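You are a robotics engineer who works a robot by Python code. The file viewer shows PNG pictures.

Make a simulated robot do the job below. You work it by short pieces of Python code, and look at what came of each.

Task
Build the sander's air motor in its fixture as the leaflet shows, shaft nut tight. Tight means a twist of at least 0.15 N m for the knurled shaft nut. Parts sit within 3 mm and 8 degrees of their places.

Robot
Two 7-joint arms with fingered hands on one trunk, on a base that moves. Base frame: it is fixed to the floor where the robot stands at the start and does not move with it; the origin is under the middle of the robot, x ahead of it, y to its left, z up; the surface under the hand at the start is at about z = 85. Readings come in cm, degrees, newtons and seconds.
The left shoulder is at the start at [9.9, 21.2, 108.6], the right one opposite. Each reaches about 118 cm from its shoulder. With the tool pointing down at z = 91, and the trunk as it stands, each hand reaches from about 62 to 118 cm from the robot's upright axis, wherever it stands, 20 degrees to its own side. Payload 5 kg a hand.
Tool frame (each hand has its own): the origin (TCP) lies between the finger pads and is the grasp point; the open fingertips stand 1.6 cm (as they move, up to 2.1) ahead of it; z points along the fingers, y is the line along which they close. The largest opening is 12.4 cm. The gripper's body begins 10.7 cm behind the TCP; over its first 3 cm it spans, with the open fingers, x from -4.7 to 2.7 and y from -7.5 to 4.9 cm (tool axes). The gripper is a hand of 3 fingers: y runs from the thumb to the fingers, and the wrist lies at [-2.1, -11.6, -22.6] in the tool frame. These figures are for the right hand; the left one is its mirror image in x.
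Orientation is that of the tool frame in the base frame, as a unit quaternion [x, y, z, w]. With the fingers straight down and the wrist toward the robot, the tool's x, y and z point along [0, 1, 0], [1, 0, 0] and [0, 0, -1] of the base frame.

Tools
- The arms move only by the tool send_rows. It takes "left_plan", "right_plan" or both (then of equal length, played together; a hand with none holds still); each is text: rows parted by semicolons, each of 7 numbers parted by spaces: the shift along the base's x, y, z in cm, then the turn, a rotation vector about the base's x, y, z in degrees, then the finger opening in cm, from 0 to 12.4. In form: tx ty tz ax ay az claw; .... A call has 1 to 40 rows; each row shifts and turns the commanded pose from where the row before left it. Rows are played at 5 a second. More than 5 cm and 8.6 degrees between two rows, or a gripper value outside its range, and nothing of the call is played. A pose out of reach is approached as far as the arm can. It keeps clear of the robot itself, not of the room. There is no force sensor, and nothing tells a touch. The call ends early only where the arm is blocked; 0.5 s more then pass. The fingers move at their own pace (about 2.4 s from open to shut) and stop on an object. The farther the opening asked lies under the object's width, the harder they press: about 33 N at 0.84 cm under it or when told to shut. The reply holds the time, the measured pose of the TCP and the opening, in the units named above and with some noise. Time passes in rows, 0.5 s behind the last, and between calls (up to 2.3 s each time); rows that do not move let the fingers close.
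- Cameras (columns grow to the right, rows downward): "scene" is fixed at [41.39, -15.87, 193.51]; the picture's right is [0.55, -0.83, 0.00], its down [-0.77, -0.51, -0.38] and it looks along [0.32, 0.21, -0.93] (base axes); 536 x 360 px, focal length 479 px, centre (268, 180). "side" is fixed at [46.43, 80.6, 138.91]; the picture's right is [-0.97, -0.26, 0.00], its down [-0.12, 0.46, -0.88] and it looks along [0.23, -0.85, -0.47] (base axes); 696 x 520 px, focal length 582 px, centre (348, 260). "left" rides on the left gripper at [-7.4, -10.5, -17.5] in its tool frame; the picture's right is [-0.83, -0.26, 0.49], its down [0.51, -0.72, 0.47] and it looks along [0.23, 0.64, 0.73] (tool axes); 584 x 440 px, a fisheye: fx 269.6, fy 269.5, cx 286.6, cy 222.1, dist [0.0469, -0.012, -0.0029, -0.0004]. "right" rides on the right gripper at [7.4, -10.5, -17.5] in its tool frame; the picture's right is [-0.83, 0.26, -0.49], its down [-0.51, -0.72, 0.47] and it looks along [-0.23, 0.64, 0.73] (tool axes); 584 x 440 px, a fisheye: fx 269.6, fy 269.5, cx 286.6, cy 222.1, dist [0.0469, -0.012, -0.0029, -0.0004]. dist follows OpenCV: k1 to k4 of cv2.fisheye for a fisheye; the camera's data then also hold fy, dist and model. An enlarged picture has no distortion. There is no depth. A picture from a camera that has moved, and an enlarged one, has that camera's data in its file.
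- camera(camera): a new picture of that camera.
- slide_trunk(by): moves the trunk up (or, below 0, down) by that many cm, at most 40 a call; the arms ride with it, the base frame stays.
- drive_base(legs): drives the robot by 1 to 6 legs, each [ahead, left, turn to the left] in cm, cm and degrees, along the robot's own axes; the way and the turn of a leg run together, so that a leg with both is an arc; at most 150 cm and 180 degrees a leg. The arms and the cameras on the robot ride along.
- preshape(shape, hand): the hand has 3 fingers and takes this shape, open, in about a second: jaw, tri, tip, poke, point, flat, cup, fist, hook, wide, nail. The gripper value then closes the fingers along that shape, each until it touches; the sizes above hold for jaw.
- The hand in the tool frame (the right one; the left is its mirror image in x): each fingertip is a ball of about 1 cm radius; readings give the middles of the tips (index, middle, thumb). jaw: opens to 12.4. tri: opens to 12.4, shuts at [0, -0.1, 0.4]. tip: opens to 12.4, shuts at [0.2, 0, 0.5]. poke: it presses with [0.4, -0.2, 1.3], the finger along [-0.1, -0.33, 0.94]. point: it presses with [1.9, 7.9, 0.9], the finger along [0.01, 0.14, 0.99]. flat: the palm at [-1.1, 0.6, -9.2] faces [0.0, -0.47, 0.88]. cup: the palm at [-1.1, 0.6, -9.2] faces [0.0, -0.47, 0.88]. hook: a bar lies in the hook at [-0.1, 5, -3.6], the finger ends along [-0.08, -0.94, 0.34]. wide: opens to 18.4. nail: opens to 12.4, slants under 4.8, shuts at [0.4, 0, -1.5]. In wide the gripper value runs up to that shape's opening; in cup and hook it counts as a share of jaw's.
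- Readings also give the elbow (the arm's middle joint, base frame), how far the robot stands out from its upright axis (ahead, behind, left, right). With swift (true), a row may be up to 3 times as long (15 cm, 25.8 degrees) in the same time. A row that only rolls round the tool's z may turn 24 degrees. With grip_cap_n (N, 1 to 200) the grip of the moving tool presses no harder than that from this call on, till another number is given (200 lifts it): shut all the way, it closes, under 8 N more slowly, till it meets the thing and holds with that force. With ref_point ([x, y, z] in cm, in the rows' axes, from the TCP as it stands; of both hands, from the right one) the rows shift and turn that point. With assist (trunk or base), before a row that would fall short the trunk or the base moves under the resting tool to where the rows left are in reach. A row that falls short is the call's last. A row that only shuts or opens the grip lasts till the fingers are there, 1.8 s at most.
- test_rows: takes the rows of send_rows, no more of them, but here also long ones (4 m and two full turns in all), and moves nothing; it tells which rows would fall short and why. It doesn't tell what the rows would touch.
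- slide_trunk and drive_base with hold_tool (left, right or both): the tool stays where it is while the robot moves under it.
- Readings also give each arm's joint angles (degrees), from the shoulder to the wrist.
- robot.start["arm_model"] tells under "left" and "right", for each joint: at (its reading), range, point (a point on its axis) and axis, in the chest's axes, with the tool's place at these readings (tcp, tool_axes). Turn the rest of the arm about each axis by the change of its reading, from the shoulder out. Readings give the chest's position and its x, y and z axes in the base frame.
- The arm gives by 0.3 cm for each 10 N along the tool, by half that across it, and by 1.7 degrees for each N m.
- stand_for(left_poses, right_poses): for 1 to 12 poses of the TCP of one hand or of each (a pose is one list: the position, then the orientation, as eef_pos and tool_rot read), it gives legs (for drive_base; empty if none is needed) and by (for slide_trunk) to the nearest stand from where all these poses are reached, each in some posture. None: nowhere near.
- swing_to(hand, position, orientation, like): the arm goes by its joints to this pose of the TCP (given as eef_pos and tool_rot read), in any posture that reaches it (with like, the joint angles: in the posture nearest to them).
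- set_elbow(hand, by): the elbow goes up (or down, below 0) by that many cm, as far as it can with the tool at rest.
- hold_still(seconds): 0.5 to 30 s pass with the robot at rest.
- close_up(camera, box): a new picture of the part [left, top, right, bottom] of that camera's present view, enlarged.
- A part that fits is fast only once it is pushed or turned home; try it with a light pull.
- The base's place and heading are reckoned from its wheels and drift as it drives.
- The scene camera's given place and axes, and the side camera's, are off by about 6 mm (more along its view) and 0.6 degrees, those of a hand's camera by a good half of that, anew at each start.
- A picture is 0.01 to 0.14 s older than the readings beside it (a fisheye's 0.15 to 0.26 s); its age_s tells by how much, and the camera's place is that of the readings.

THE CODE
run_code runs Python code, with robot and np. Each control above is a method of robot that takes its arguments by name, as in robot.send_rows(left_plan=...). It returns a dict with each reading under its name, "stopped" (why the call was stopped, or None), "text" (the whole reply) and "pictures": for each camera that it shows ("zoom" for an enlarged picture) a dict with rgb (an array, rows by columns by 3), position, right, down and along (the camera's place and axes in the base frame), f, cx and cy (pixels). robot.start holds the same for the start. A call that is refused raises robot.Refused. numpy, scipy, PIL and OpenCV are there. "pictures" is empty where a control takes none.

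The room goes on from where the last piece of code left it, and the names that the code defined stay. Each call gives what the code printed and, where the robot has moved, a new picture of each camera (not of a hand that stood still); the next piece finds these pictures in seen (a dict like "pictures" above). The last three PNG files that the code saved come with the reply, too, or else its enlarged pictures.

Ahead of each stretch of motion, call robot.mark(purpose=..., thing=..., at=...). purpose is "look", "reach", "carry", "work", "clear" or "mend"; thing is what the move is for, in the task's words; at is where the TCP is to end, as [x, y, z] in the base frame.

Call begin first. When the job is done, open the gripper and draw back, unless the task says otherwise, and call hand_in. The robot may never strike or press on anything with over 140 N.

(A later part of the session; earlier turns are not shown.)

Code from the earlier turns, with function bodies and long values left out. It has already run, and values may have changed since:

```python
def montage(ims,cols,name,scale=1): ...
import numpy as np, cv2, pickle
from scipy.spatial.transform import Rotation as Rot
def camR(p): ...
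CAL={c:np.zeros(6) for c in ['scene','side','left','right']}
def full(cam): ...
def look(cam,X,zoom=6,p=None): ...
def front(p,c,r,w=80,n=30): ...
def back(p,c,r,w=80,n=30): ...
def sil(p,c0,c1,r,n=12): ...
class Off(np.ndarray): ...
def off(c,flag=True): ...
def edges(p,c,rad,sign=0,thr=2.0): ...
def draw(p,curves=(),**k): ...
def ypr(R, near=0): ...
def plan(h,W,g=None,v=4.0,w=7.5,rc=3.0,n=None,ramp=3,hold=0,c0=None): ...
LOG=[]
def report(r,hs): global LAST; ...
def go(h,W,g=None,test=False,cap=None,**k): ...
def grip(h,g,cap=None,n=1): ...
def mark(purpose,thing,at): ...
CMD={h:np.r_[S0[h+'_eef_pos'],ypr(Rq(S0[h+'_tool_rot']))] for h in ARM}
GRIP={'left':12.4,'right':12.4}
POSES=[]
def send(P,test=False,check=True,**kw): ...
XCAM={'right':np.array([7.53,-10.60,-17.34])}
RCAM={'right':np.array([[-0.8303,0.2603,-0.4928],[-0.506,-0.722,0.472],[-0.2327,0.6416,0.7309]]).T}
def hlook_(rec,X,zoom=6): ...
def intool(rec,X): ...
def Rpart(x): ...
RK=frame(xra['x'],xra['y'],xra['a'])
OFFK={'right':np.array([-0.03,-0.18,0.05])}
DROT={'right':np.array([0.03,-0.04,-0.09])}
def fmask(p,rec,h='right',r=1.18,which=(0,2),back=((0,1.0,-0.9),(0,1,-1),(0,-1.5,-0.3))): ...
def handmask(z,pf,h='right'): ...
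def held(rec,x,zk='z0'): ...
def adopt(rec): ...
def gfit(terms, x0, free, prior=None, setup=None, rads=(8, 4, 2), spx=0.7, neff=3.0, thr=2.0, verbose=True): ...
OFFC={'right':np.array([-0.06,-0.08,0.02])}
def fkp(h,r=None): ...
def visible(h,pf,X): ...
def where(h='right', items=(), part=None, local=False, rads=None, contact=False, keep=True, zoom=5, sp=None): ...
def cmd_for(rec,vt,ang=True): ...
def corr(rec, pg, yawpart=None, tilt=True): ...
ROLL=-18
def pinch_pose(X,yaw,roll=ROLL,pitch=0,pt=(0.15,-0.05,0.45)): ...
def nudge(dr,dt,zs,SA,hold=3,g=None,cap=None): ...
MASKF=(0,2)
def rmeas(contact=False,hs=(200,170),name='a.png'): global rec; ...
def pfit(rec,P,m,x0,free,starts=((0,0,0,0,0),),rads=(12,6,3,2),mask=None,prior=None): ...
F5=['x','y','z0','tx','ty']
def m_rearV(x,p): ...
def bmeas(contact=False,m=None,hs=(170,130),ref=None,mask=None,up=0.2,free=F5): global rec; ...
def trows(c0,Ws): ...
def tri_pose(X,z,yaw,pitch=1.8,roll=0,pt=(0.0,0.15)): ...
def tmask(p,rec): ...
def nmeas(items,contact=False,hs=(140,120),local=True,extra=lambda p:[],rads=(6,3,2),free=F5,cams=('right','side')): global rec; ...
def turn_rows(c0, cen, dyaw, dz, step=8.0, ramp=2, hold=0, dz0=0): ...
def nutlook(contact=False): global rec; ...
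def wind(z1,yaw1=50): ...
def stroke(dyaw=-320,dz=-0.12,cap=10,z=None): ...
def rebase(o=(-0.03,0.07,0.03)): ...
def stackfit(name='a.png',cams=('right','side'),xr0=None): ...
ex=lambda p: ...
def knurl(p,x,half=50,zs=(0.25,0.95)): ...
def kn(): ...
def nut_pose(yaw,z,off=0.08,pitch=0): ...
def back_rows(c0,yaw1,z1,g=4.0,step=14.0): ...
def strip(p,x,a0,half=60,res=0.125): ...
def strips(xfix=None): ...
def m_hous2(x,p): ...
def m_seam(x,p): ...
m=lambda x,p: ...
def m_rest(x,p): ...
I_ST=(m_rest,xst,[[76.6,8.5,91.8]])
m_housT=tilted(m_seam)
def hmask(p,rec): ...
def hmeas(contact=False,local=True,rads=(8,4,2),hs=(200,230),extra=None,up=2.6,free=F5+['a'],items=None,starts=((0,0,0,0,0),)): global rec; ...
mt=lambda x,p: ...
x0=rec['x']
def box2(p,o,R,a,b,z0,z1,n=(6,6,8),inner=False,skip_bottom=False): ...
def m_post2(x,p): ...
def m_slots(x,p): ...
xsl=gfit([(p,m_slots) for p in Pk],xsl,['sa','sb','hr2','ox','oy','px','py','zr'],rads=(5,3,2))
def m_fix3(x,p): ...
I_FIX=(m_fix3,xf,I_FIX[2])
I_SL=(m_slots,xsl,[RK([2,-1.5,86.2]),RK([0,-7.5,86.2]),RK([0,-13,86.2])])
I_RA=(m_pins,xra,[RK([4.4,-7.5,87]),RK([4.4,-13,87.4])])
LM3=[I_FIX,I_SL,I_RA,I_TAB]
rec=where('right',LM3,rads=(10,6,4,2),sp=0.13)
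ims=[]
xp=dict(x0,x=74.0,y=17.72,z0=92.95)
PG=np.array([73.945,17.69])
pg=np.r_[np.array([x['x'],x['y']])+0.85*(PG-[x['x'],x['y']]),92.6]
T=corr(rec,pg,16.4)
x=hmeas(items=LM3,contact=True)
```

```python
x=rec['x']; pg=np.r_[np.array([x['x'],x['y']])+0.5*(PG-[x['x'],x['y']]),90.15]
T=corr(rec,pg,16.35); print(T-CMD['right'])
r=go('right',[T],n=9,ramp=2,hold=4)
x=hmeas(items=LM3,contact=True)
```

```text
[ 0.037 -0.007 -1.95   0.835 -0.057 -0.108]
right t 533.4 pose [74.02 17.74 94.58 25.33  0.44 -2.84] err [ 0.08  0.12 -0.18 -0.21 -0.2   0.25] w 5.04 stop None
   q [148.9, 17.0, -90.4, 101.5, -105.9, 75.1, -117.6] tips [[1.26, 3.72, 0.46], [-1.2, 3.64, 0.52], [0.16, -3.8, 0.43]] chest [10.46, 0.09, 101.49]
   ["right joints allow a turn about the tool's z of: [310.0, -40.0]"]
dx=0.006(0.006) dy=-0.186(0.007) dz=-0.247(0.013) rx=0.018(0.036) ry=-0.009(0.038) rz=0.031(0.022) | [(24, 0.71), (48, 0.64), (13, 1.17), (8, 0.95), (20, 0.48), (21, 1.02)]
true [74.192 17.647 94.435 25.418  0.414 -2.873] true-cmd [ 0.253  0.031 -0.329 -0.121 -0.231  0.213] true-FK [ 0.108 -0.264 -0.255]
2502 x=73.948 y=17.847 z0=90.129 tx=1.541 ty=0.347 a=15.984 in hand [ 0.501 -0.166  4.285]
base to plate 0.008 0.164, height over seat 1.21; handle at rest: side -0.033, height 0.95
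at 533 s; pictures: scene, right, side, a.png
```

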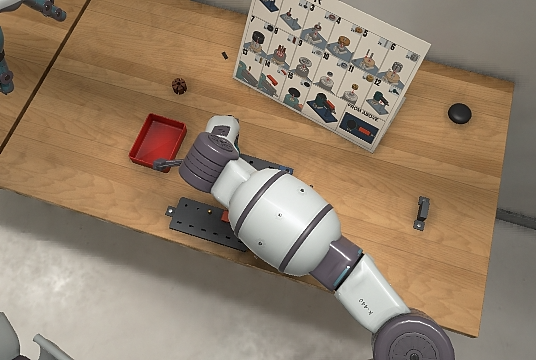

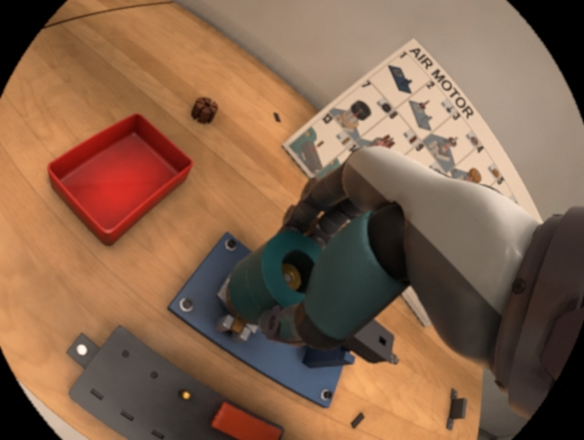

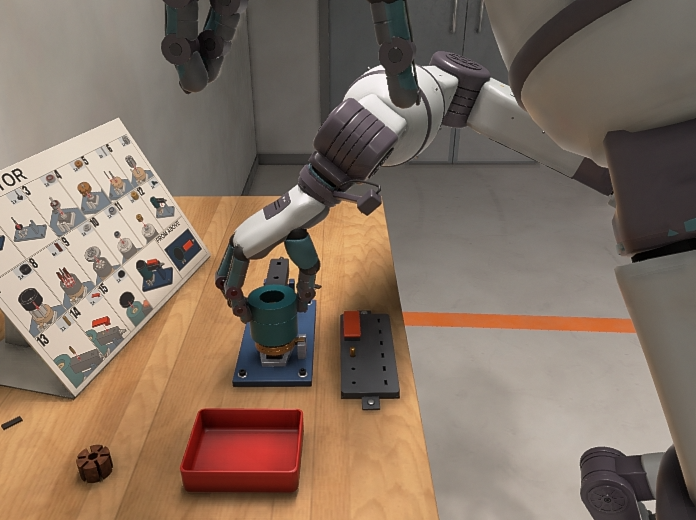

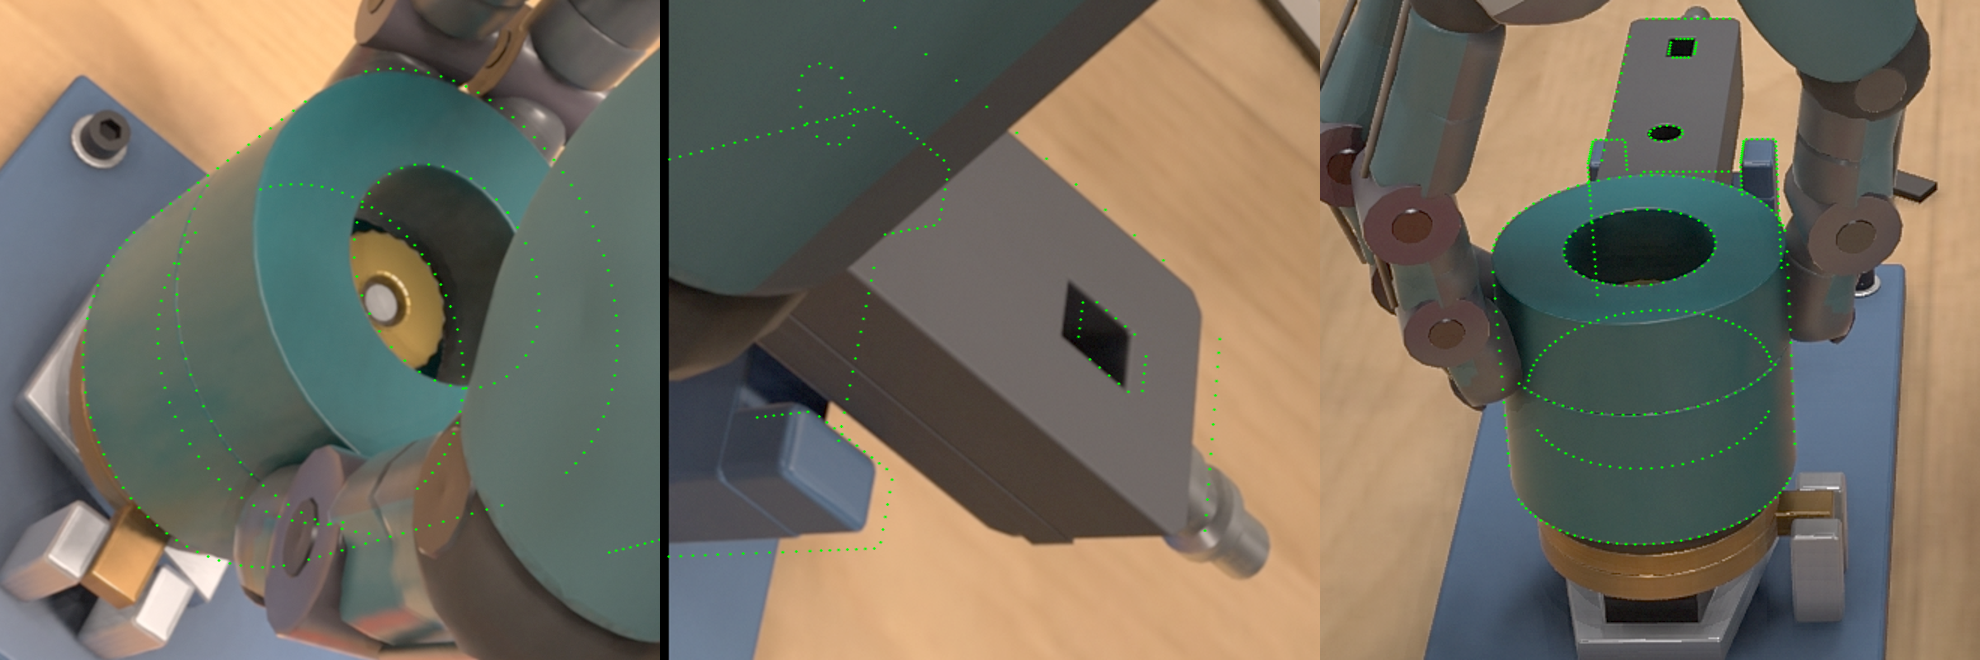

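```python
DROT0=np.array([0.02,-0.09,-0.05])
def where2(items,h='right',zoom=5,verbose=True,keep=True,sp=0.2,sr=0.12,rads=(12,7,4,2)):
    DROT[h]=DROT0.copy(); pf=full(h); R0=Rot.from_rotvec(np.radians(DROT0)).as_matrix()@pf['R']; RT=R0@RCAM[h].T
    cands=[CMD[h][:3]+OFFC[h],np.array(LAST[h+'_eef_pos'])+RDOFF,fkp(h)+OFFK[h]]
    p0=np.mean(cands[:2],0); pf['R']=R0; pf['t']=p0+RT@XCAM[h]; hv=[pf]; its=[]; terms=[]
    for it in items:
        m,x,Xs=it[:3]; vs=[]
        for X in Xs:
            if visible(h,pf,X) or len(it)>3:
                try: z=look(h,X,6 if len(it)>3 else zoom,pf)
                except Exception: continue
                z['R'],z['t']=pf['R'],pf['t']
                if len(it)==3: handmask(z,pf,h)
                vs.append(z); hv.append(z); terms.append((z,lambda y,p,m=m,x=x:m(x,p)))
        if vs: its.append((m,x,vs))
    ck=['dx','dy','dz','rx','ry','rz']
    def pose(y):
        R=Rot.from_rotvec(np.radians([y[k] for k in ck[3:]])).as_matrix()@R0; return p0+[y[k] for k in ck[:3]],R@RCAM[h].T,R
    def setup(y):
        pT,RT,R=pose(y); t=pT+RT@XCAM[h]
        for z in hv: z['R'],z['t']=R,t
    sg=np.array([sp]*3+[sr]*3); pri=lambda y:np.array([y[k] for k in ck])/sg
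    def mkrec(y):
        setup(y); pT,RT,R=pose(y); return dict(cam=h,R=R,t=pT+RT@XCAM[h],p=pT,RT=RT,v=np.r_[pT,ypr(RT,CMD[h][3])],pf=pf,its=its,r=LOG[-1],Rn=camR(pf),tn=np.array(pf['position']))
    y0={k:0.0 for k in ck}
    for m,x,vs in its:
        for z in vs:
            if z.get('mask') is None: fmask(z,mkrec(y0),h,which=MASKF)
    res=[]
    for d in [np.zeros(3)]+[c-p0 for c in cands]+[np.array(d) for d in ((0,0,0.2),(0,0,-0.2),(0.15,0,0),(-0.15,0,0),(0,0.15,0),(0,-0.15,0))]:
        y=gfit(terms,dict(y0,dx=d[0],dy=d[1],dz=d[2]),ck,pri,setup,rads,verbose=False); setup(y)
        s=sum(np.minimum(edges(p,c,1.5)[3],10).sum() for p,f in terms for c in f(y,p)); res.append((s,y))
        if len(res)>=4:
            b=max(res,key=lambda a:a[0]); n=sum(np.abs(np.array([a[1][k]-b[1][k] for k in ck[:3]])).max()<0.03 for a in res)
            if n>=3: break
    y=max(res,key=lambda a:a[0])[1]; y=gfit(terms,y,ck,pri,setup,(3,2),verbose=verbose); rec=mkrec(y)
    print('scores',[int(a[0]) for a in res]); print('true',rec['v'],'true-cmd',rec['v']-CMD[h],'true-read',rec['p']-LAST[h+'_eef_pos'])
    if keep: adopt(rec); POSES.append(rec); OFFC[h]=rec['p']-CMD[h][:3]
    return rec
RDOFF=np.array([-0.02,-0.17,0.03]); OFFC['right']=np.array([0.05,-0.02,-0.06]); OFFK['right']=np.array([0.05,-0.12,0])
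_where=where
def where(h='right',items=(),**k): return where2(items,h)
LM3=[I_FIX,I_SL,I_RA,I_ST]
x=hmeas(items=LM3,contact=True); x=hmeas(items=LM3,contact=True)
```

```text
dx=0.042(0.008) dy=0.040(0.007) dz=0.066(0.008) rx=-0.044(0.037) ry=-0.072(0.050) rz=0.030(0.017) | [(24, 0.29), (54, 0.31), (45, 0.14), (48, 0.49), (32, 0.89)]
scores [1822, 1843, 1831, 1825]
true [74.037 17.623 94.723 25.453  0.447 -2.952] true-cmd [ 0.098  0.007 -0.04  -0.086 -0.197  0.133] true-read [ 0.017 -0.117  0.143]
2834 x=73.935 y=17.816 z0=90.125 tx=1.353 ty=0.636 a=16.191 in hand [ 0.455 -0.045  4.58 ]
base to plate -0.004 0.133, height over seat 1.21; handle at rest: side -0.002, height 0.96
dx=0.018(0.008) dy=0.030(0.007) dz=0.055(0.007) rx=-0.064(0.036) ry=-0.085(0.050) rz=0.018(0.016) | [(24, 0.39), (54, 0.22), (45, 0.16), (48, 0.63), (32, 0.66)]
scores [1840, 1833, 1828, 1833]
true [74.036 17.626 94.721 25.441  0.45  -2.976] true-cmd [ 0.097  0.01  -0.042 -0.098 -0.194  0.109] true-read [ 0.016 -0.114  0.141]
2793 x=73.932 y=17.811 z0=90.122 tx=1.328 ty=0.670 a=16.194 in hand [ 0.45  -0.051  4.582]
base to plate -0.008 0.128, height over seat 1.21; handle at rest: side -0.005, height 0.96
at 533 s; pictures: a.png
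```

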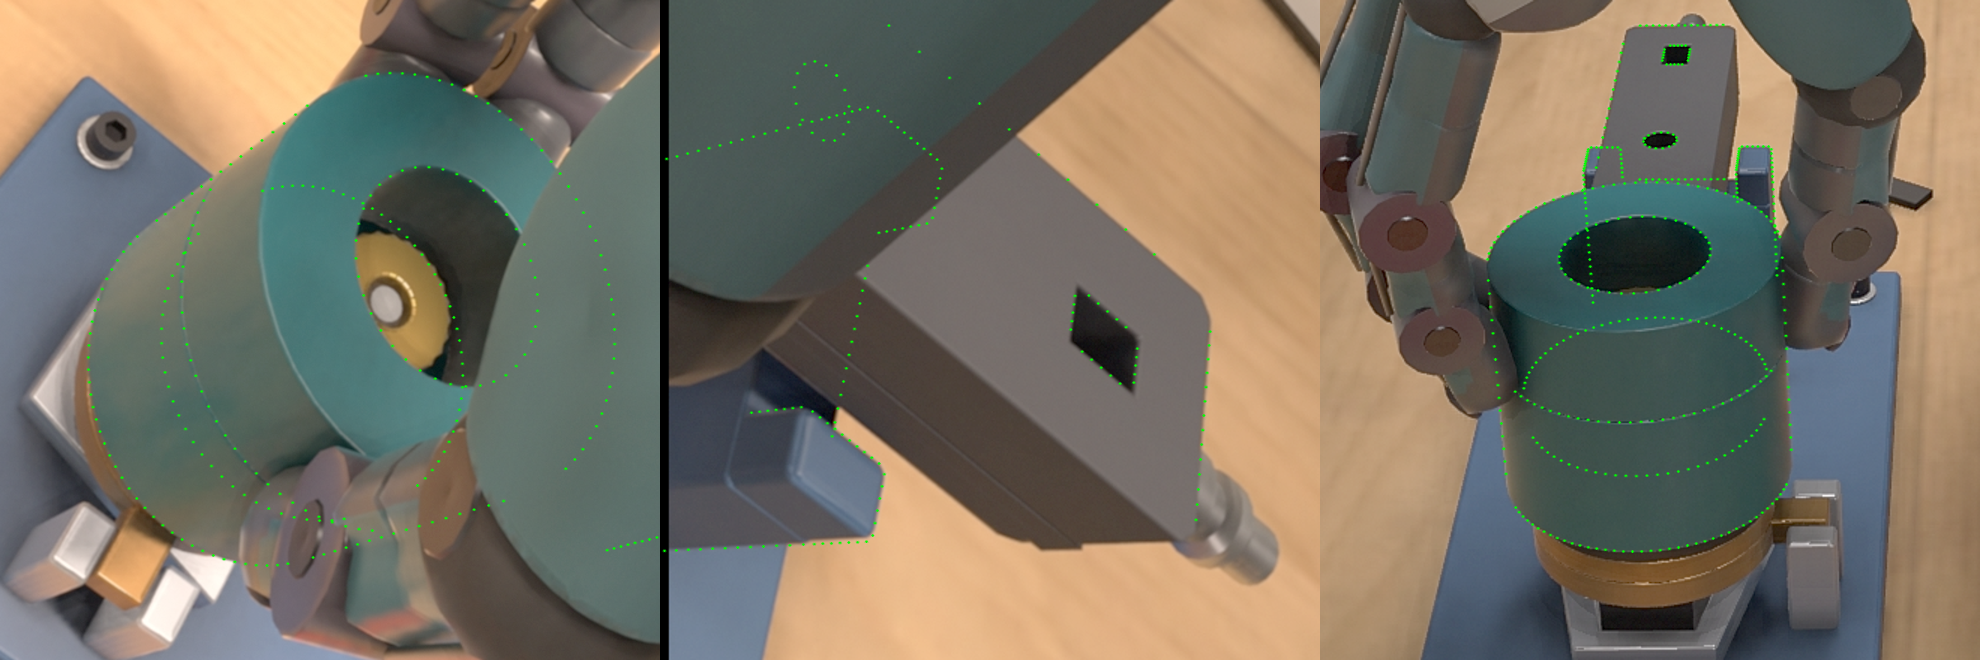

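```python
x=rec['x']; pg=np.r_[np.array([x['x'],x['y']])+0.9*(PG-[x['x'],x['y']]),x['z0']]
T=corr(rec,pg,16.3); c0=CMD['right'].copy(); print(T-c0)
us=[0.35,0.7,1]+[1]*11; zs=[-0.05,-0.15,-0.28,-0.43,-0.58,-0.73,-0.88,-1.03,-1.18,-1.3]+[-1.3]*4
Q=np.array([c0+(T-c0)*u+[0,0,z,0,0,0] for u,z in zip(us,zs)])
r=send({'right':(Q,np.zeros(len(Q)))})
x=hmeas(items=LM3,contact=True)
```

```text
[-0.042 -0.002  0.004  0.118  0.035 -1.488]
right t 536.3 pose [73.82 17.7  93.41 26.1   0.3  -4.81] err [-0.08  0.09 -0.06  0.44 -0.38 -0.24] w 5.03 stop None
   q [148.7, 16.6, -91.4, 102.0, -107.0, 75.4, -117.8] tips [[1.26, 3.72, 0.46], [-1.2, 3.64, 0.52], [0.19, -3.85, 0.46]] chest [10.43, 0.1, 101.49]
   ["right joints allow a turn about the tool's z of: [310.0, -40.0]"]
dx=0.027(0.007) dy=0.015(0.006) dz=0.095(0.007) rx=-0.065(0.034) ry=-0.003(0.048) rz=-0.041(0.017) | [(24, 0.41), (55, 0.29), (45, 0.17), (39, 0.26), (31, 0.73)]
scores [1751, 1744, 1093, 1750]
true [73.924 17.592 93.528 26.101  0.357 -4.773] true-cmd [ 0.027 -0.021  0.061  0.444 -0.322 -0.2  ] true-read [ 0.104 -0.108  0.118]
2732 x=73.873 y=17.699 z0=88.944 tx=-0.197 ty=-0.055 a=16.330 in hand [ 0.499 -0.028  4.558]
base to plate -0.066 0.016, height over seat 0.03; handle at rest: side -0.083, height 0.06
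at 536 s; pictures: scene, right, side, a.png
```

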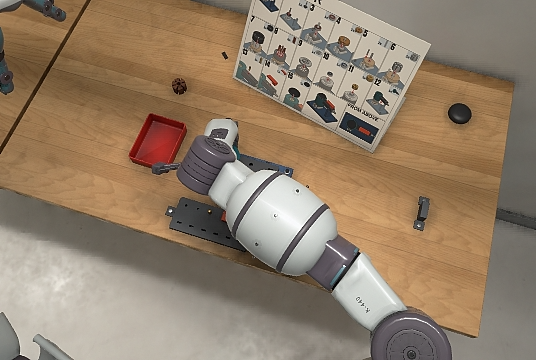

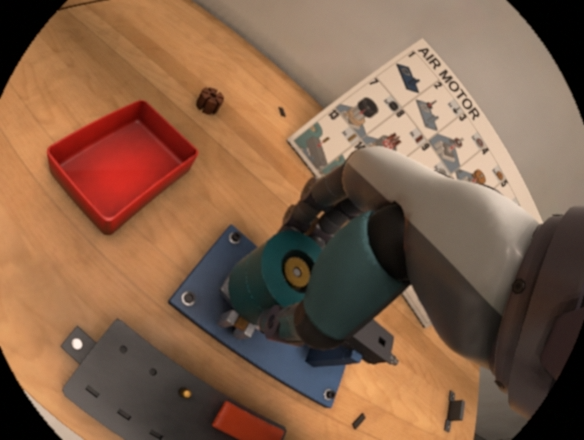

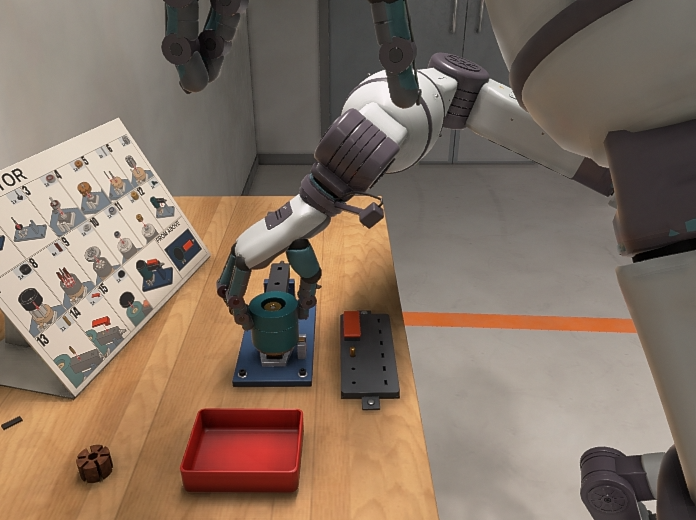

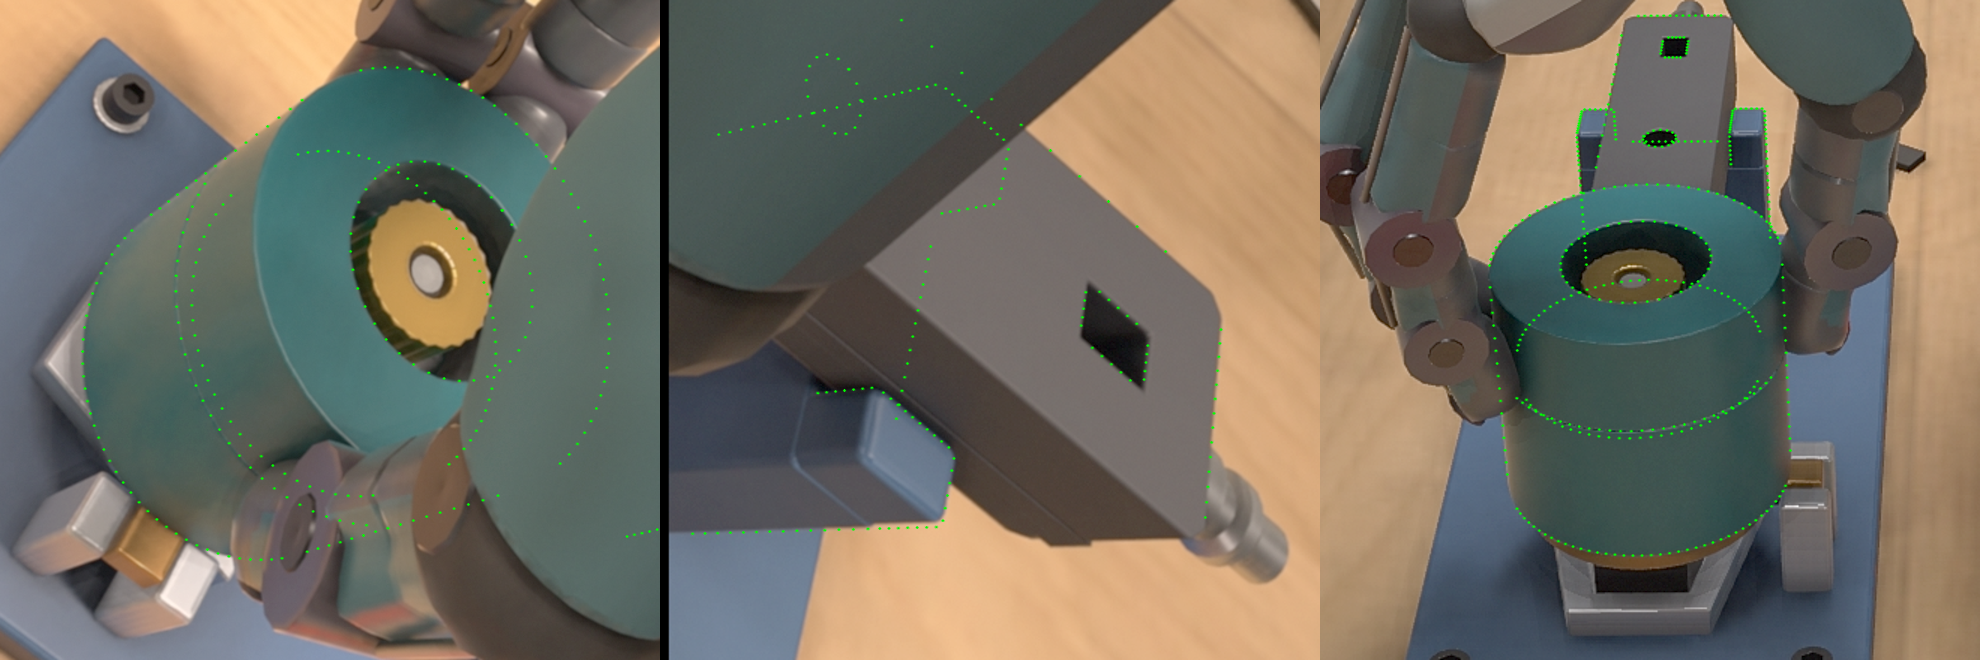

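```python
r=nudge(0.05,0,[-0.1,-0.2],0,hold=1)
c0=CMD['right'].copy(); mark('clear','housing',c0+[0,0,4.5,0,0,0])
r=grip('right',8.4,n=1)
XV=RK([xsl['px'],xsl['py']-6,87.27]); print(XV,ROLL)
T1=pinch_pose([XV[0]+0.3,XV[1],97.6],16,-12)
Q,g=plan('right',[c0+[0,0,4.8,0,0,0],T1],8.4,rc=2.0,v=3.0); print(np.round(Q,1))
mark('reach','valve pin',pinch_pose(XV,16,-20))
r=send({'right':(Q,g)},grip_cap_n=10)
r=robot.preshape(shape='tip',hand='right'); GRIP['right']=12.4; report(r,['right'])
T2=pinch_pose(XV+[0,0,2.2],16,-20)
Q,g=plan('right',[T2],2.6,n=9,hold=0); Q=np.r_[[CMD['right']]*3,Q,[Q[-1]]*4]; g=np.full(len(Q),2.6); print(np.round(Q[:,2],1))
r=send({'right':(Q,g)})
Ps=[look('side',[75,13,93],4),look('scene',[75,13,93],5)]
xhS=gfit([(p,m_housT) for p in Ps],dict(rec['x']),F5+['a'],rads=(6,3,2))
montage([draw(p,m_housT(xhS,p),X=[75,13,93],half=hf,scale=495/hf,gain=1.5) for p,hf in zip(Ps,(220,170))],2,'a.png')
```

```text
right t 537.0 pose [73.85 17.71 93.41 26.1   0.3  -4.81] err [-0.1   0.1   0.14  0.44 -0.38 -0.24] w 5.03 stop None
   q [148.6, 16.5, -91.4, 101.8, -107.0, 75.4, -117.9] tips [[1.26, 3.72, 0.46], [-1.2, 3.64, 0.52], [0.09, -3.8, 0.46]] chest [10.35, 0.08, 101.51]
   ["right joints allow a turn about the tool's z of: [310.0, -40.0]"]
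right t 538.6 pose [73.9  17.79 93.24 25.93  0.05 -4.84] err [-0.05  0.18 -0.03  0.27 -0.63 -0.26] w 8.51 stop None
   q [148.5, 16.4, -91.6, 102.0, -107.2, 75.5, -117.6] tips [[1.25, 5.2, 0.52], [-1.25, 5.26, 0.55], [0.06, -5.35, 0.39]] chest [10.38, 0.01, 101.52]
   ["right joints allow a turn about the tool's z of: [310.0, -40.0]"]
[63.002 15.07  87.27 ] -18
[[ 73.9  17.6  93.8  25.7   0.7  -4.6]
 [ 73.9  17.6  95.3  25.7   0.7  -4.6]
 [ 73.5  17.5  97.6  25.2   0.6  -4.9]
 [ 70.6  16.8  98.1  22.6   0.5  -6.9]
 [ 67.7  16.1  98.1  20.    0.3  -8.9]
 [ 65.3  15.5  98.1  17.8   0.1 -10.6]
 [ 63.9  15.2  98.1  16.4   0.  -11.7]
 [ 63.4  15.   98.1  16.    0.  -12. ]]
right t 540.7 pose [ 63.56  15.15  97.91  16.26   0.02 -11.89] err [ 0.19  0.12 -0.16  0.26  0.02  0.11] w 8.5 stop None
   q [154.3, 14.6, -87.6, 112.6, -103.4, 93.7, -102.7] tips [[1.34, 5.08, 0.51], [-1.25, 5.26, 0.55], [0.06, -5.35, 0.39]] chest [10.32, -0.17, 101.76]
   ["right joints allow a turn about the tool's z of: [80.0, -60.0]"]
right t 541.6 pose [ 63.54  15.18  97.94  16.34  -0.15 -11.87] err [ 0.17  0.15 -0.13  0.34 -0.15  0.13] w 11.77 stop None
   q [154.3, 14.6, -87.6, 112.6, -103.4, 93.7, -102.8] tips [[-0.01, 7.09, 0.26], [-1.3, -0.37, -5.62], [-0.01, -7.18, 0.31]] chest [10.29, -0.16, 101.77]
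[98.1 98.1 98.1 97.8 97.2 96.  94.7 93.3 92.  90.8 90.2 89.9 89.9 89.9 89.9 89.9]
right t 546.8 pose [ 63.16  15.2   89.92  15.94   0.01 -19.91] err [ 0.11  0.1  -0.02 -0.06  0.01  0.09] w 2.75 stop None
   q [151.8, 10.0, -94.6, 114.6, -109.2, 96.1, -99.5] tips [[0.14, 2.28, 0.54], [-1.3, -0.4, -5.73], [-0.04, -2.33, 0.34]] chest [10.29, -0.16, 101.77]
   ["right joints allow a turn about the tool's z of: [290.0, -60.0]"]
x=73.868(0.015) y=17.699(0.010) z0=88.950(0.009) tx=-0.129(0.086) ty=0.041(0.185) a=16.351(0.067) | [(243, 0.26), (207, 0.27)]
at 547 s; pictures: scene, right, side, a.png
```

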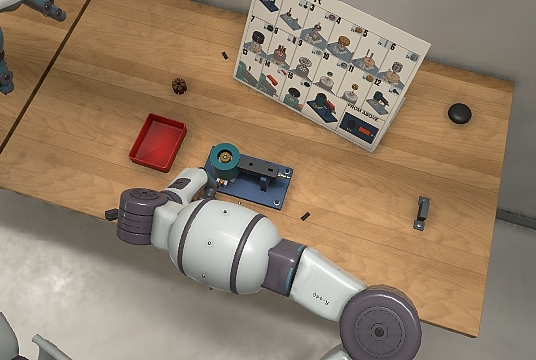

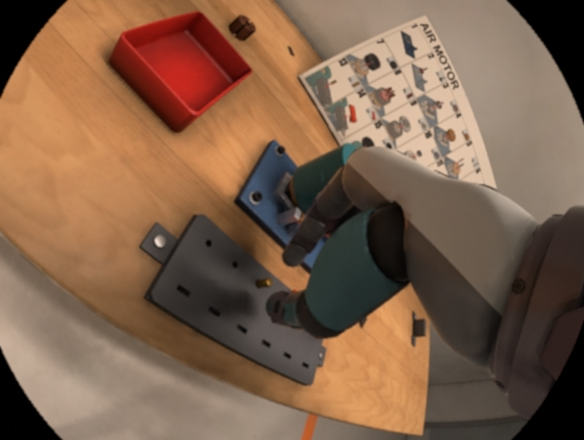

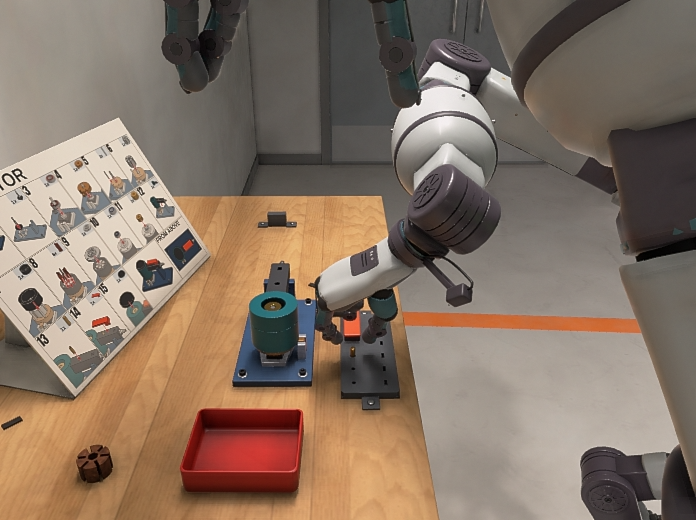

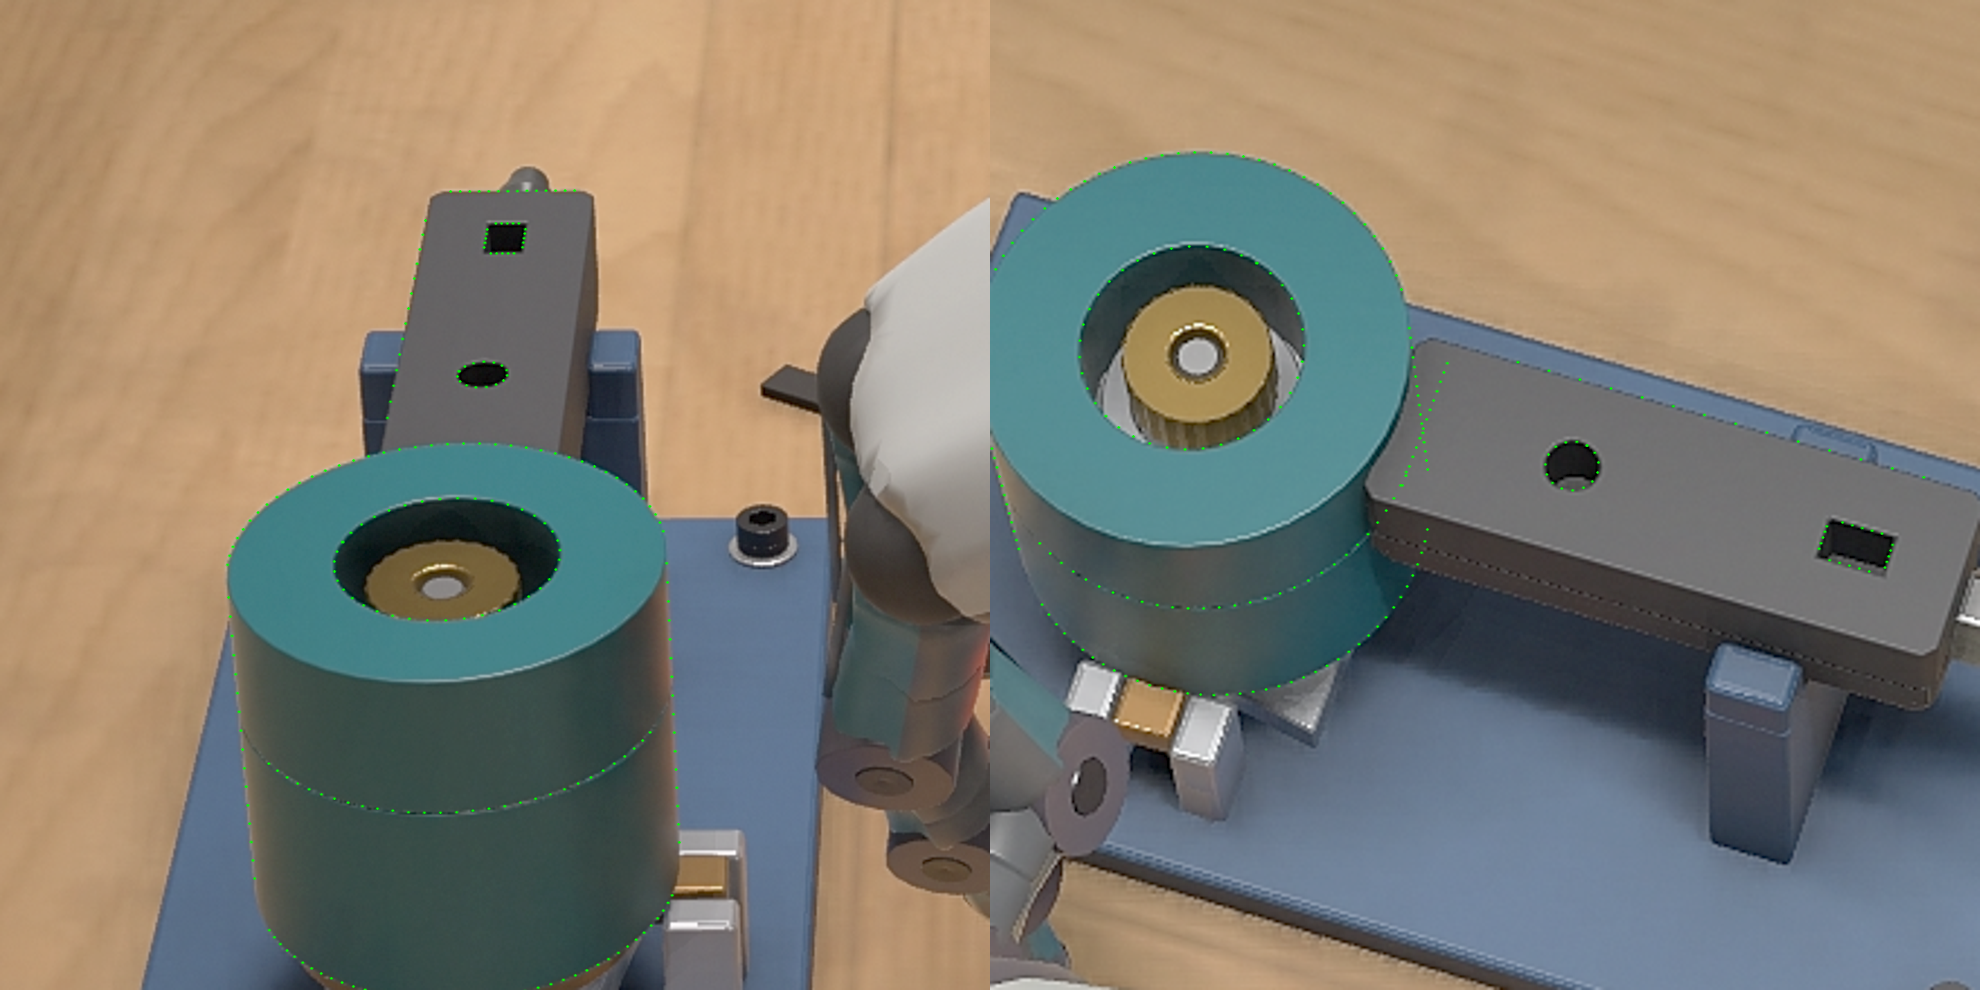

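```python
I_HS=(m_housT,xhS,[[73.9,17.7,92],[76.5,8,94.4]])
MASKF=(0,2)
rec=where2([I_FIX,I_SL,I_RA,I_ST])
xv=dict(x=XV[0],y=XV[1],z0=85.32,tx=0,ty=0,a=0,r=0.374,ch=0.1,L=2.3,vis=2.1)
def m_val(x,p):
    R=Rpart(x); o=np.array([x['x'],x['y'],x['z0']]); q=dict(p); q['t']=(p['t']-o)@R+o
    c=lambda z:o+[0,0,z]
    out=sil(q,c(x.get('v0',0.15)),c(x['vis']),x['r'],14)+[off(front(q,c(x['ch']),x['r']-0.02,60,8),x.get('v0',0)>0.5),back(q,c(x['L']-0.04),x['r']-0.06,60,8)]
    return [off((np.asarray(k)-o)@R.T+o,isinstance(k,Off)) for k in out]
xv['v0']=0.9
X=XV; P=[hlook_(rec,X,6),look('side',X,6)]
def pmask(p,rec): return fmask(p,rec,'right',r=1.12,which=(0,2))
for p in P: pmask(p,rec)
xv=gfit([(p,m_val) for p in P],xv,['x','y','z0','r'],rads=(5,3,2))
montage([draw(p,m_val(xv,p),X=X,half=hf,scale=495/hf,gain=1.4) for p,hf in zip(P,(150,150))],2,'a.png')
print('pin in tool',intool(rec,[xv['x'],xv['y'],87.27]))
```

```text
dx=-0.006(0.004) dy=0.057(0.004) dz=-0.034(0.008) rx=0.032(0.034) ry=0.104(0.035) rz=-0.065(0.018) | [(55, 0.31), (55, 0.26), (104, 0.24), (62, 0.25), (38, 0.24), (20, 0.61)]
scores [3249, 3249, 3249, 3248]
true [ 63.101  15.11   89.943  16.039  -0.165 -19.806] true-cmd [ 0.054  0.013 -0.001  0.039 -0.165  0.194] true-read [-0.059 -0.09   0.023]
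x=63.007(0.009) y=15.052(0.009) z0=85.267(0.013) r=0.372(0.004) | [(36, 0.11), (36, 0.12)]
pin in tool [ 0.878 -0.098  2.525]
at 547 s; pictures: a.png
```

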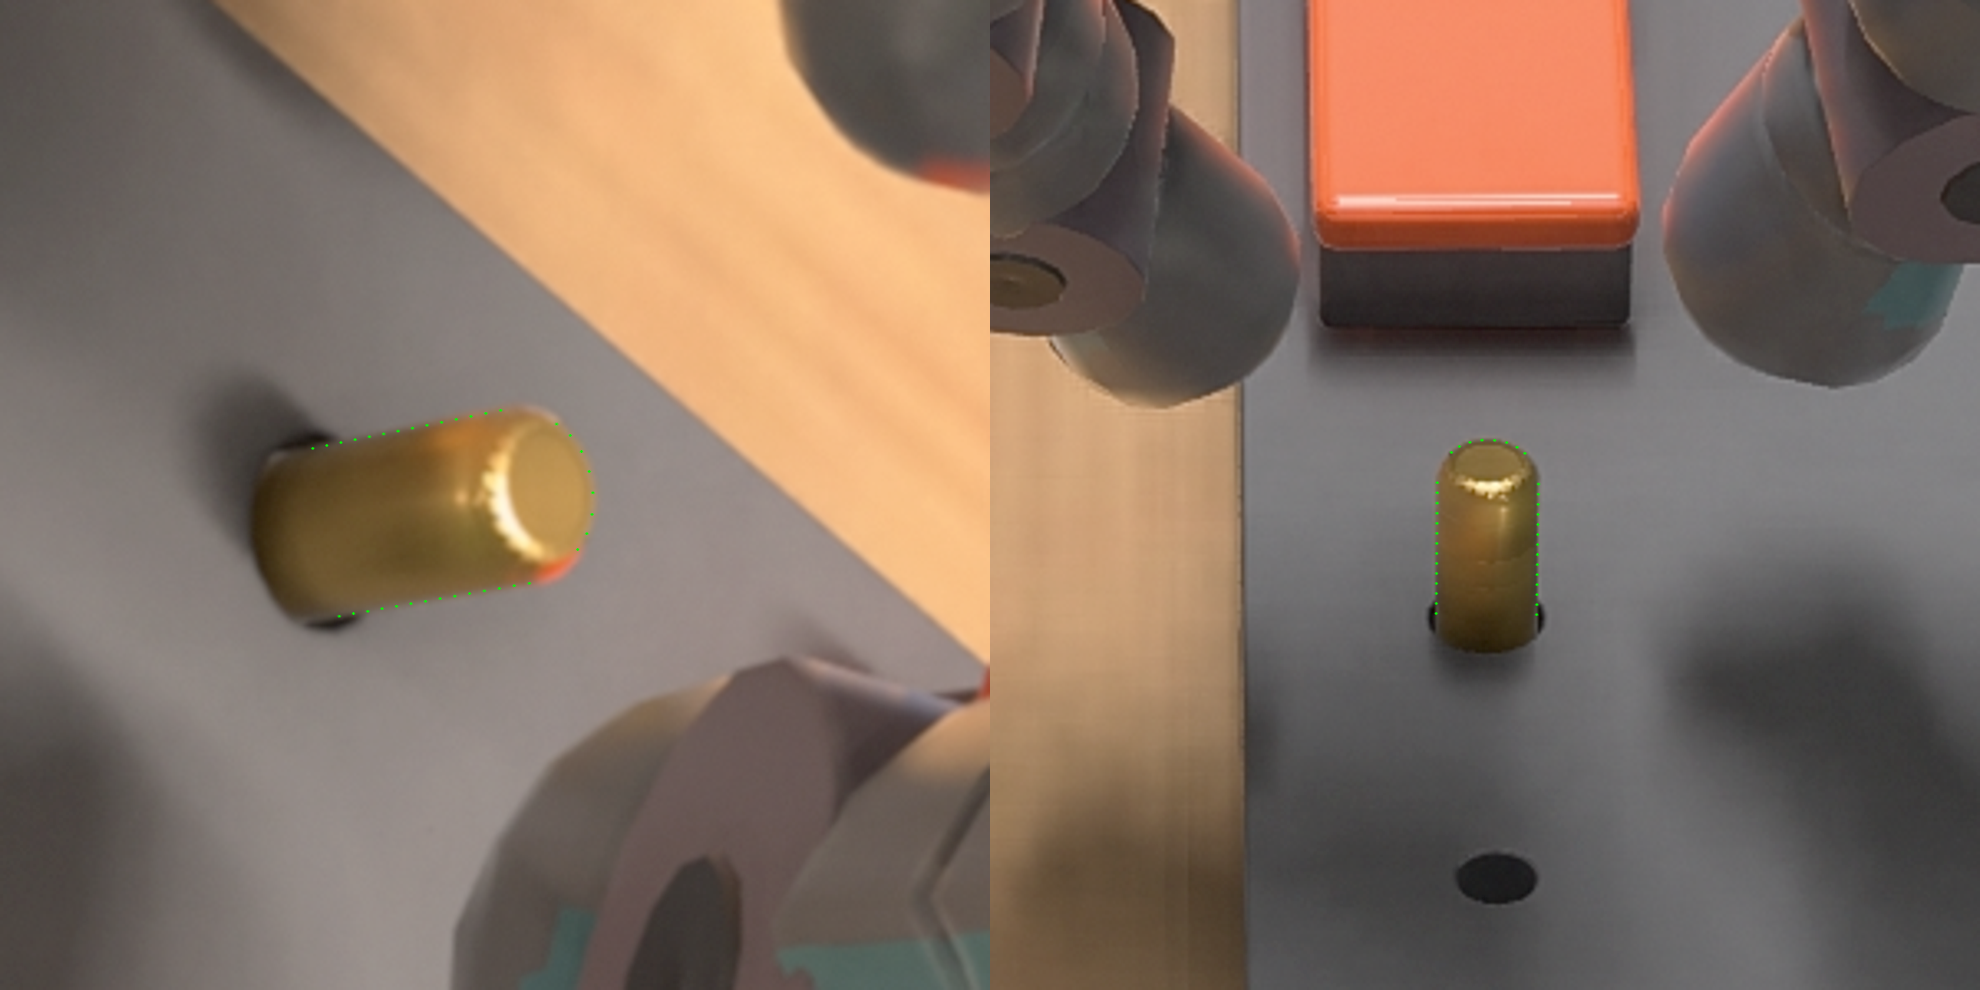

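```python
for L in LOG:
    if L.get('right_shape')=='tip' and L['t']<140: print(L['t'],L['right_gripper_width'],L['right_fingertips'][0],L['right_fingertips'][2],np.round(L['cmd']['right'],1))
print([ (L['t'],L['right_gripper_width'],L['right_fingertips'][0],L['right_fingertips'][2]) for L in LOG if L.get('right_shape')=='tip' and 140<L['t']<230 and L['right_gripper_width']<0.6][:12])
```

```text
2.9 11.64 [0.06, 7.1, 0.36] [-0.04, -7.25, 0.23] [ 62.8 -15.2 112.1   0.1   0.    0. ]
7.6 2.83 [0.09, 2.46, 0.64] [0.1, -2.59, 0.32] [  86.5   -0.1   96.5 -108.7    0.     0. ]
8.8 2.83 [0.09, 2.46, 0.64] [0.1, -2.59, 0.32] [  86.5   -0.1   96.5 -108.7    0.     0. ]
10.5 2.83 [0.09, 2.46, 0.64] [0.1, -2.59, 0.32] [  93.     6.2   90.6 -112.5    0.     0. ]
13.1 2.83 [0.09, 2.46, 0.64] [0.1, -2.59, 0.32] [  92.8    6.1   90.4 -112.5    0.    12. ]
15.0 0.28 [0.78, -0.08, 0.12] [-0.54, -0.31, -0.11] [  92.8    6.1   90.4 -112.5    0.    12. ]
16.5 4.53 [0.02, 3.35, 0.48] [0.1, -3.31, 0.31] [  92.8    6.1   90.4 -112.5    0.    12. ]
20.8 4.51 [0.02, 3.35, 0.48] [0.1, -3.31, 0.31] [91.3  5.3 97.5 -7.1  0.   0. ]
102.9 11.82 [-0.03, 6.99, 0.29] [0.0, -7.19, 0.16] [ 62.2  18.   92.5  20.    0.  -18. ]
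106.6 1.59 [0.2, 1.7, 0.54] [-0.07, -1.81, 0.34] [ 62.2  18.   88.6  19.8  -0.2 -18. ]
108.3 0.0 [0.36, 0.91, 0.52] [-0.02, -1.21, 0.38] [ 62.2  18.   88.6  19.8  -0.2 -18. ]
110.2 0.0 [0.36, 0.91, 0.52] [-0.02, -1.21, 0.38] [ 62.2  18.   91.6  19.8  -0.2 -18. ]
113.1 0.0 [0.36, 0.91, 0.52] [-0.02, -1.21, 0.38] [ 72.6  16.1  93.1 -39.4   4.1 -18.2]
113.6 0.0 [0.36, 0.91, 0.52] [-0.02, -1.21, 0.38] [ 72.6  16.1  93.1 -39.4   4.1 -18.2]
114.7 0.0 [0.36, 0.91, 0.52] [-0.02, -1.21, 0.38] [ 72.6  15.9  92.9 -39.4   4.1 -18.2]
116.4 0.0 [0.42, 0.94, 0.57] [0.09, -1.2, 0.3] [ 72.6  15.9  92.2 -39.4   4.1 -18.2]
117.1 0.0 [0.42, 0.94, 0.57] [0.09, -1.2, 0.3] [ 72.6  16.   92.  -39.4   4.1 -18.2]
118.8 1.65 [0.17, 1.83, 0.61] [-0.02, -1.85, 0.29] [ 72.6  16.   92.  -39.4   4.1 -18.2]
122.7 1.65 [0.17, 1.83, 0.61] [-0.02, -1.85, 0.29] [ 61.3  20.9  88.7  29.7   4.5 -18. ]
124.2 0.12 [0.36, 0.85, 0.59] [-0.03, -1.23, 0.3] [ 61.3  20.9  88.7  29.7   4.5 -18. ]
127.4 0.11 [0.36, 0.85, 0.59] [-0.03, -1.23, 0.3] [ 71.6  18.5  93.3  44.7   4.5 -18. ]
128.7 0.11 [0.36, 0.85, 0.59] [-0.03, -1.23, 0.3] [ 71.9  18.4  92.9  44.5   6.3 -16.3]
130.6 0.11 [0.36, 0.85, 0.59] [-0.03, -1.23, 0.3] [ 71.9  18.5  92.1  44.5   6.3 -16.3]
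131.3 0.13 [0.35, 0.78, 0.55] [-0.03, -1.23, 0.3] [ 71.9  18.5  91.8  44.5   6.3 -16.3]
132.7 1.24 [0.12, 1.7, 0.6] [0.0, -1.8, 0.44] [ 71.9  18.5  91.8  44.5   6.3 -16.3]
137.2 1.23 [0.12, 1.7, 0.6] [0.0, -1.8, 0.44] [ 88.8 -37.7  92.5   3.2   0.    0. ]
[(195.8, 0.07, [0.4, 0.69, 0.49], [0.04, -1.39, 0.37]), (198.1, 0.02, [0.42, 0.84, 0.48], [-0.02, -1.08, 0.35]), (201.8, 0.02, [0.42, 0.84, 0.48], [-0.02, -1.08, 0.35]), (203.1, 0.02, [0.42, 0.84, 0.48], [-0.02, -1.08, 0.35]), (205.0, 0.02, [0.42, 0.84, 0.48], [-0.02, -1.08, 0.35]), (212.8, 0.26, [0.38, 0.67, 0.4], [-0.02, -1.4, 0.39]), (217.7, 0.05, [0.41, 0.59, 0.47], [-0.01, -1.27, 0.34]), (219.4, 0.05, [0.41, 0.59, 0.47], [-0.01, -1.27, 0.34]), (220.3, 0.05, [0.41, 0.59, 0.47], [-0.01, -1.27, 0.34]), (221.4, 0.05, [0.41, 0.59, 0.47], [-0.01, -1.27, 0.34]), (222.5, 0.05, [0.41, 0.59, 0.47], [-0.01, -1.27, 0.34])]
at 547 s; pictures: none, as the robot has not moved
```

```python
T=cmd_for(rec,pinch_pose([xv['x'],xv['y'],87.25],16,-18,5.0,pt=(0.17,-0.07,0.44)))
r=go('right',[T],g=1.75,n=5,ramp=2,hold=4)
rec=where2([I_FIX,I_SL,I_RA,I_ST])
P=[hlook_(rec,XV,6),look('side',XV,6)]
montage([draw(p,m_val(xv,p),X=XV,half=hf,scale=495/hf,gain=1.4) for p,hf in zip(P,(150,150))],2,'a.png')
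print('pin in tool',intool(rec,[xv['x'],xv['y'],87.25]))
```

```text
right t 548.9 pose [ 63.11  15.29  88.05  15.87   5.01 -18.05] err [ 0.12  0.27  0.32 -0.09 -0.16  0.15] w 1.88 stop None
   q [150.7, 10.6, -96.5, 118.3, -115.5, 95.2, -94.0] tips [[0.17, 1.89, 0.49], [-1.3, -0.4, -5.73], [-0.05, -1.89, 0.36]] chest [10.27, 0.03, 101.86]
   ["right joints allow a turn about the tool's z of: [280.0, -60.0]"]
dx=0.051(0.007) dy=0.073(0.005) dz=0.144(0.009) rx=-0.013(0.035) ry=-0.005(0.036) rz=-0.060(0.021) | [(55, 0.37), (54, 0.27), (91, 0.35), (24, 0.72)]
scores [2200, 689, 2200, 2200]
true [ 63.116  15.151  88.046  15.916   5.073 -18.117] true-cmd [ 0.128  0.129  0.32  -0.045 -0.092  0.078] true-read [ 0.006 -0.139 -0.004]
pin in tool [ 0.181 -0.202  0.763]
at 549 s; pictures: scene, right, side, a.png
```

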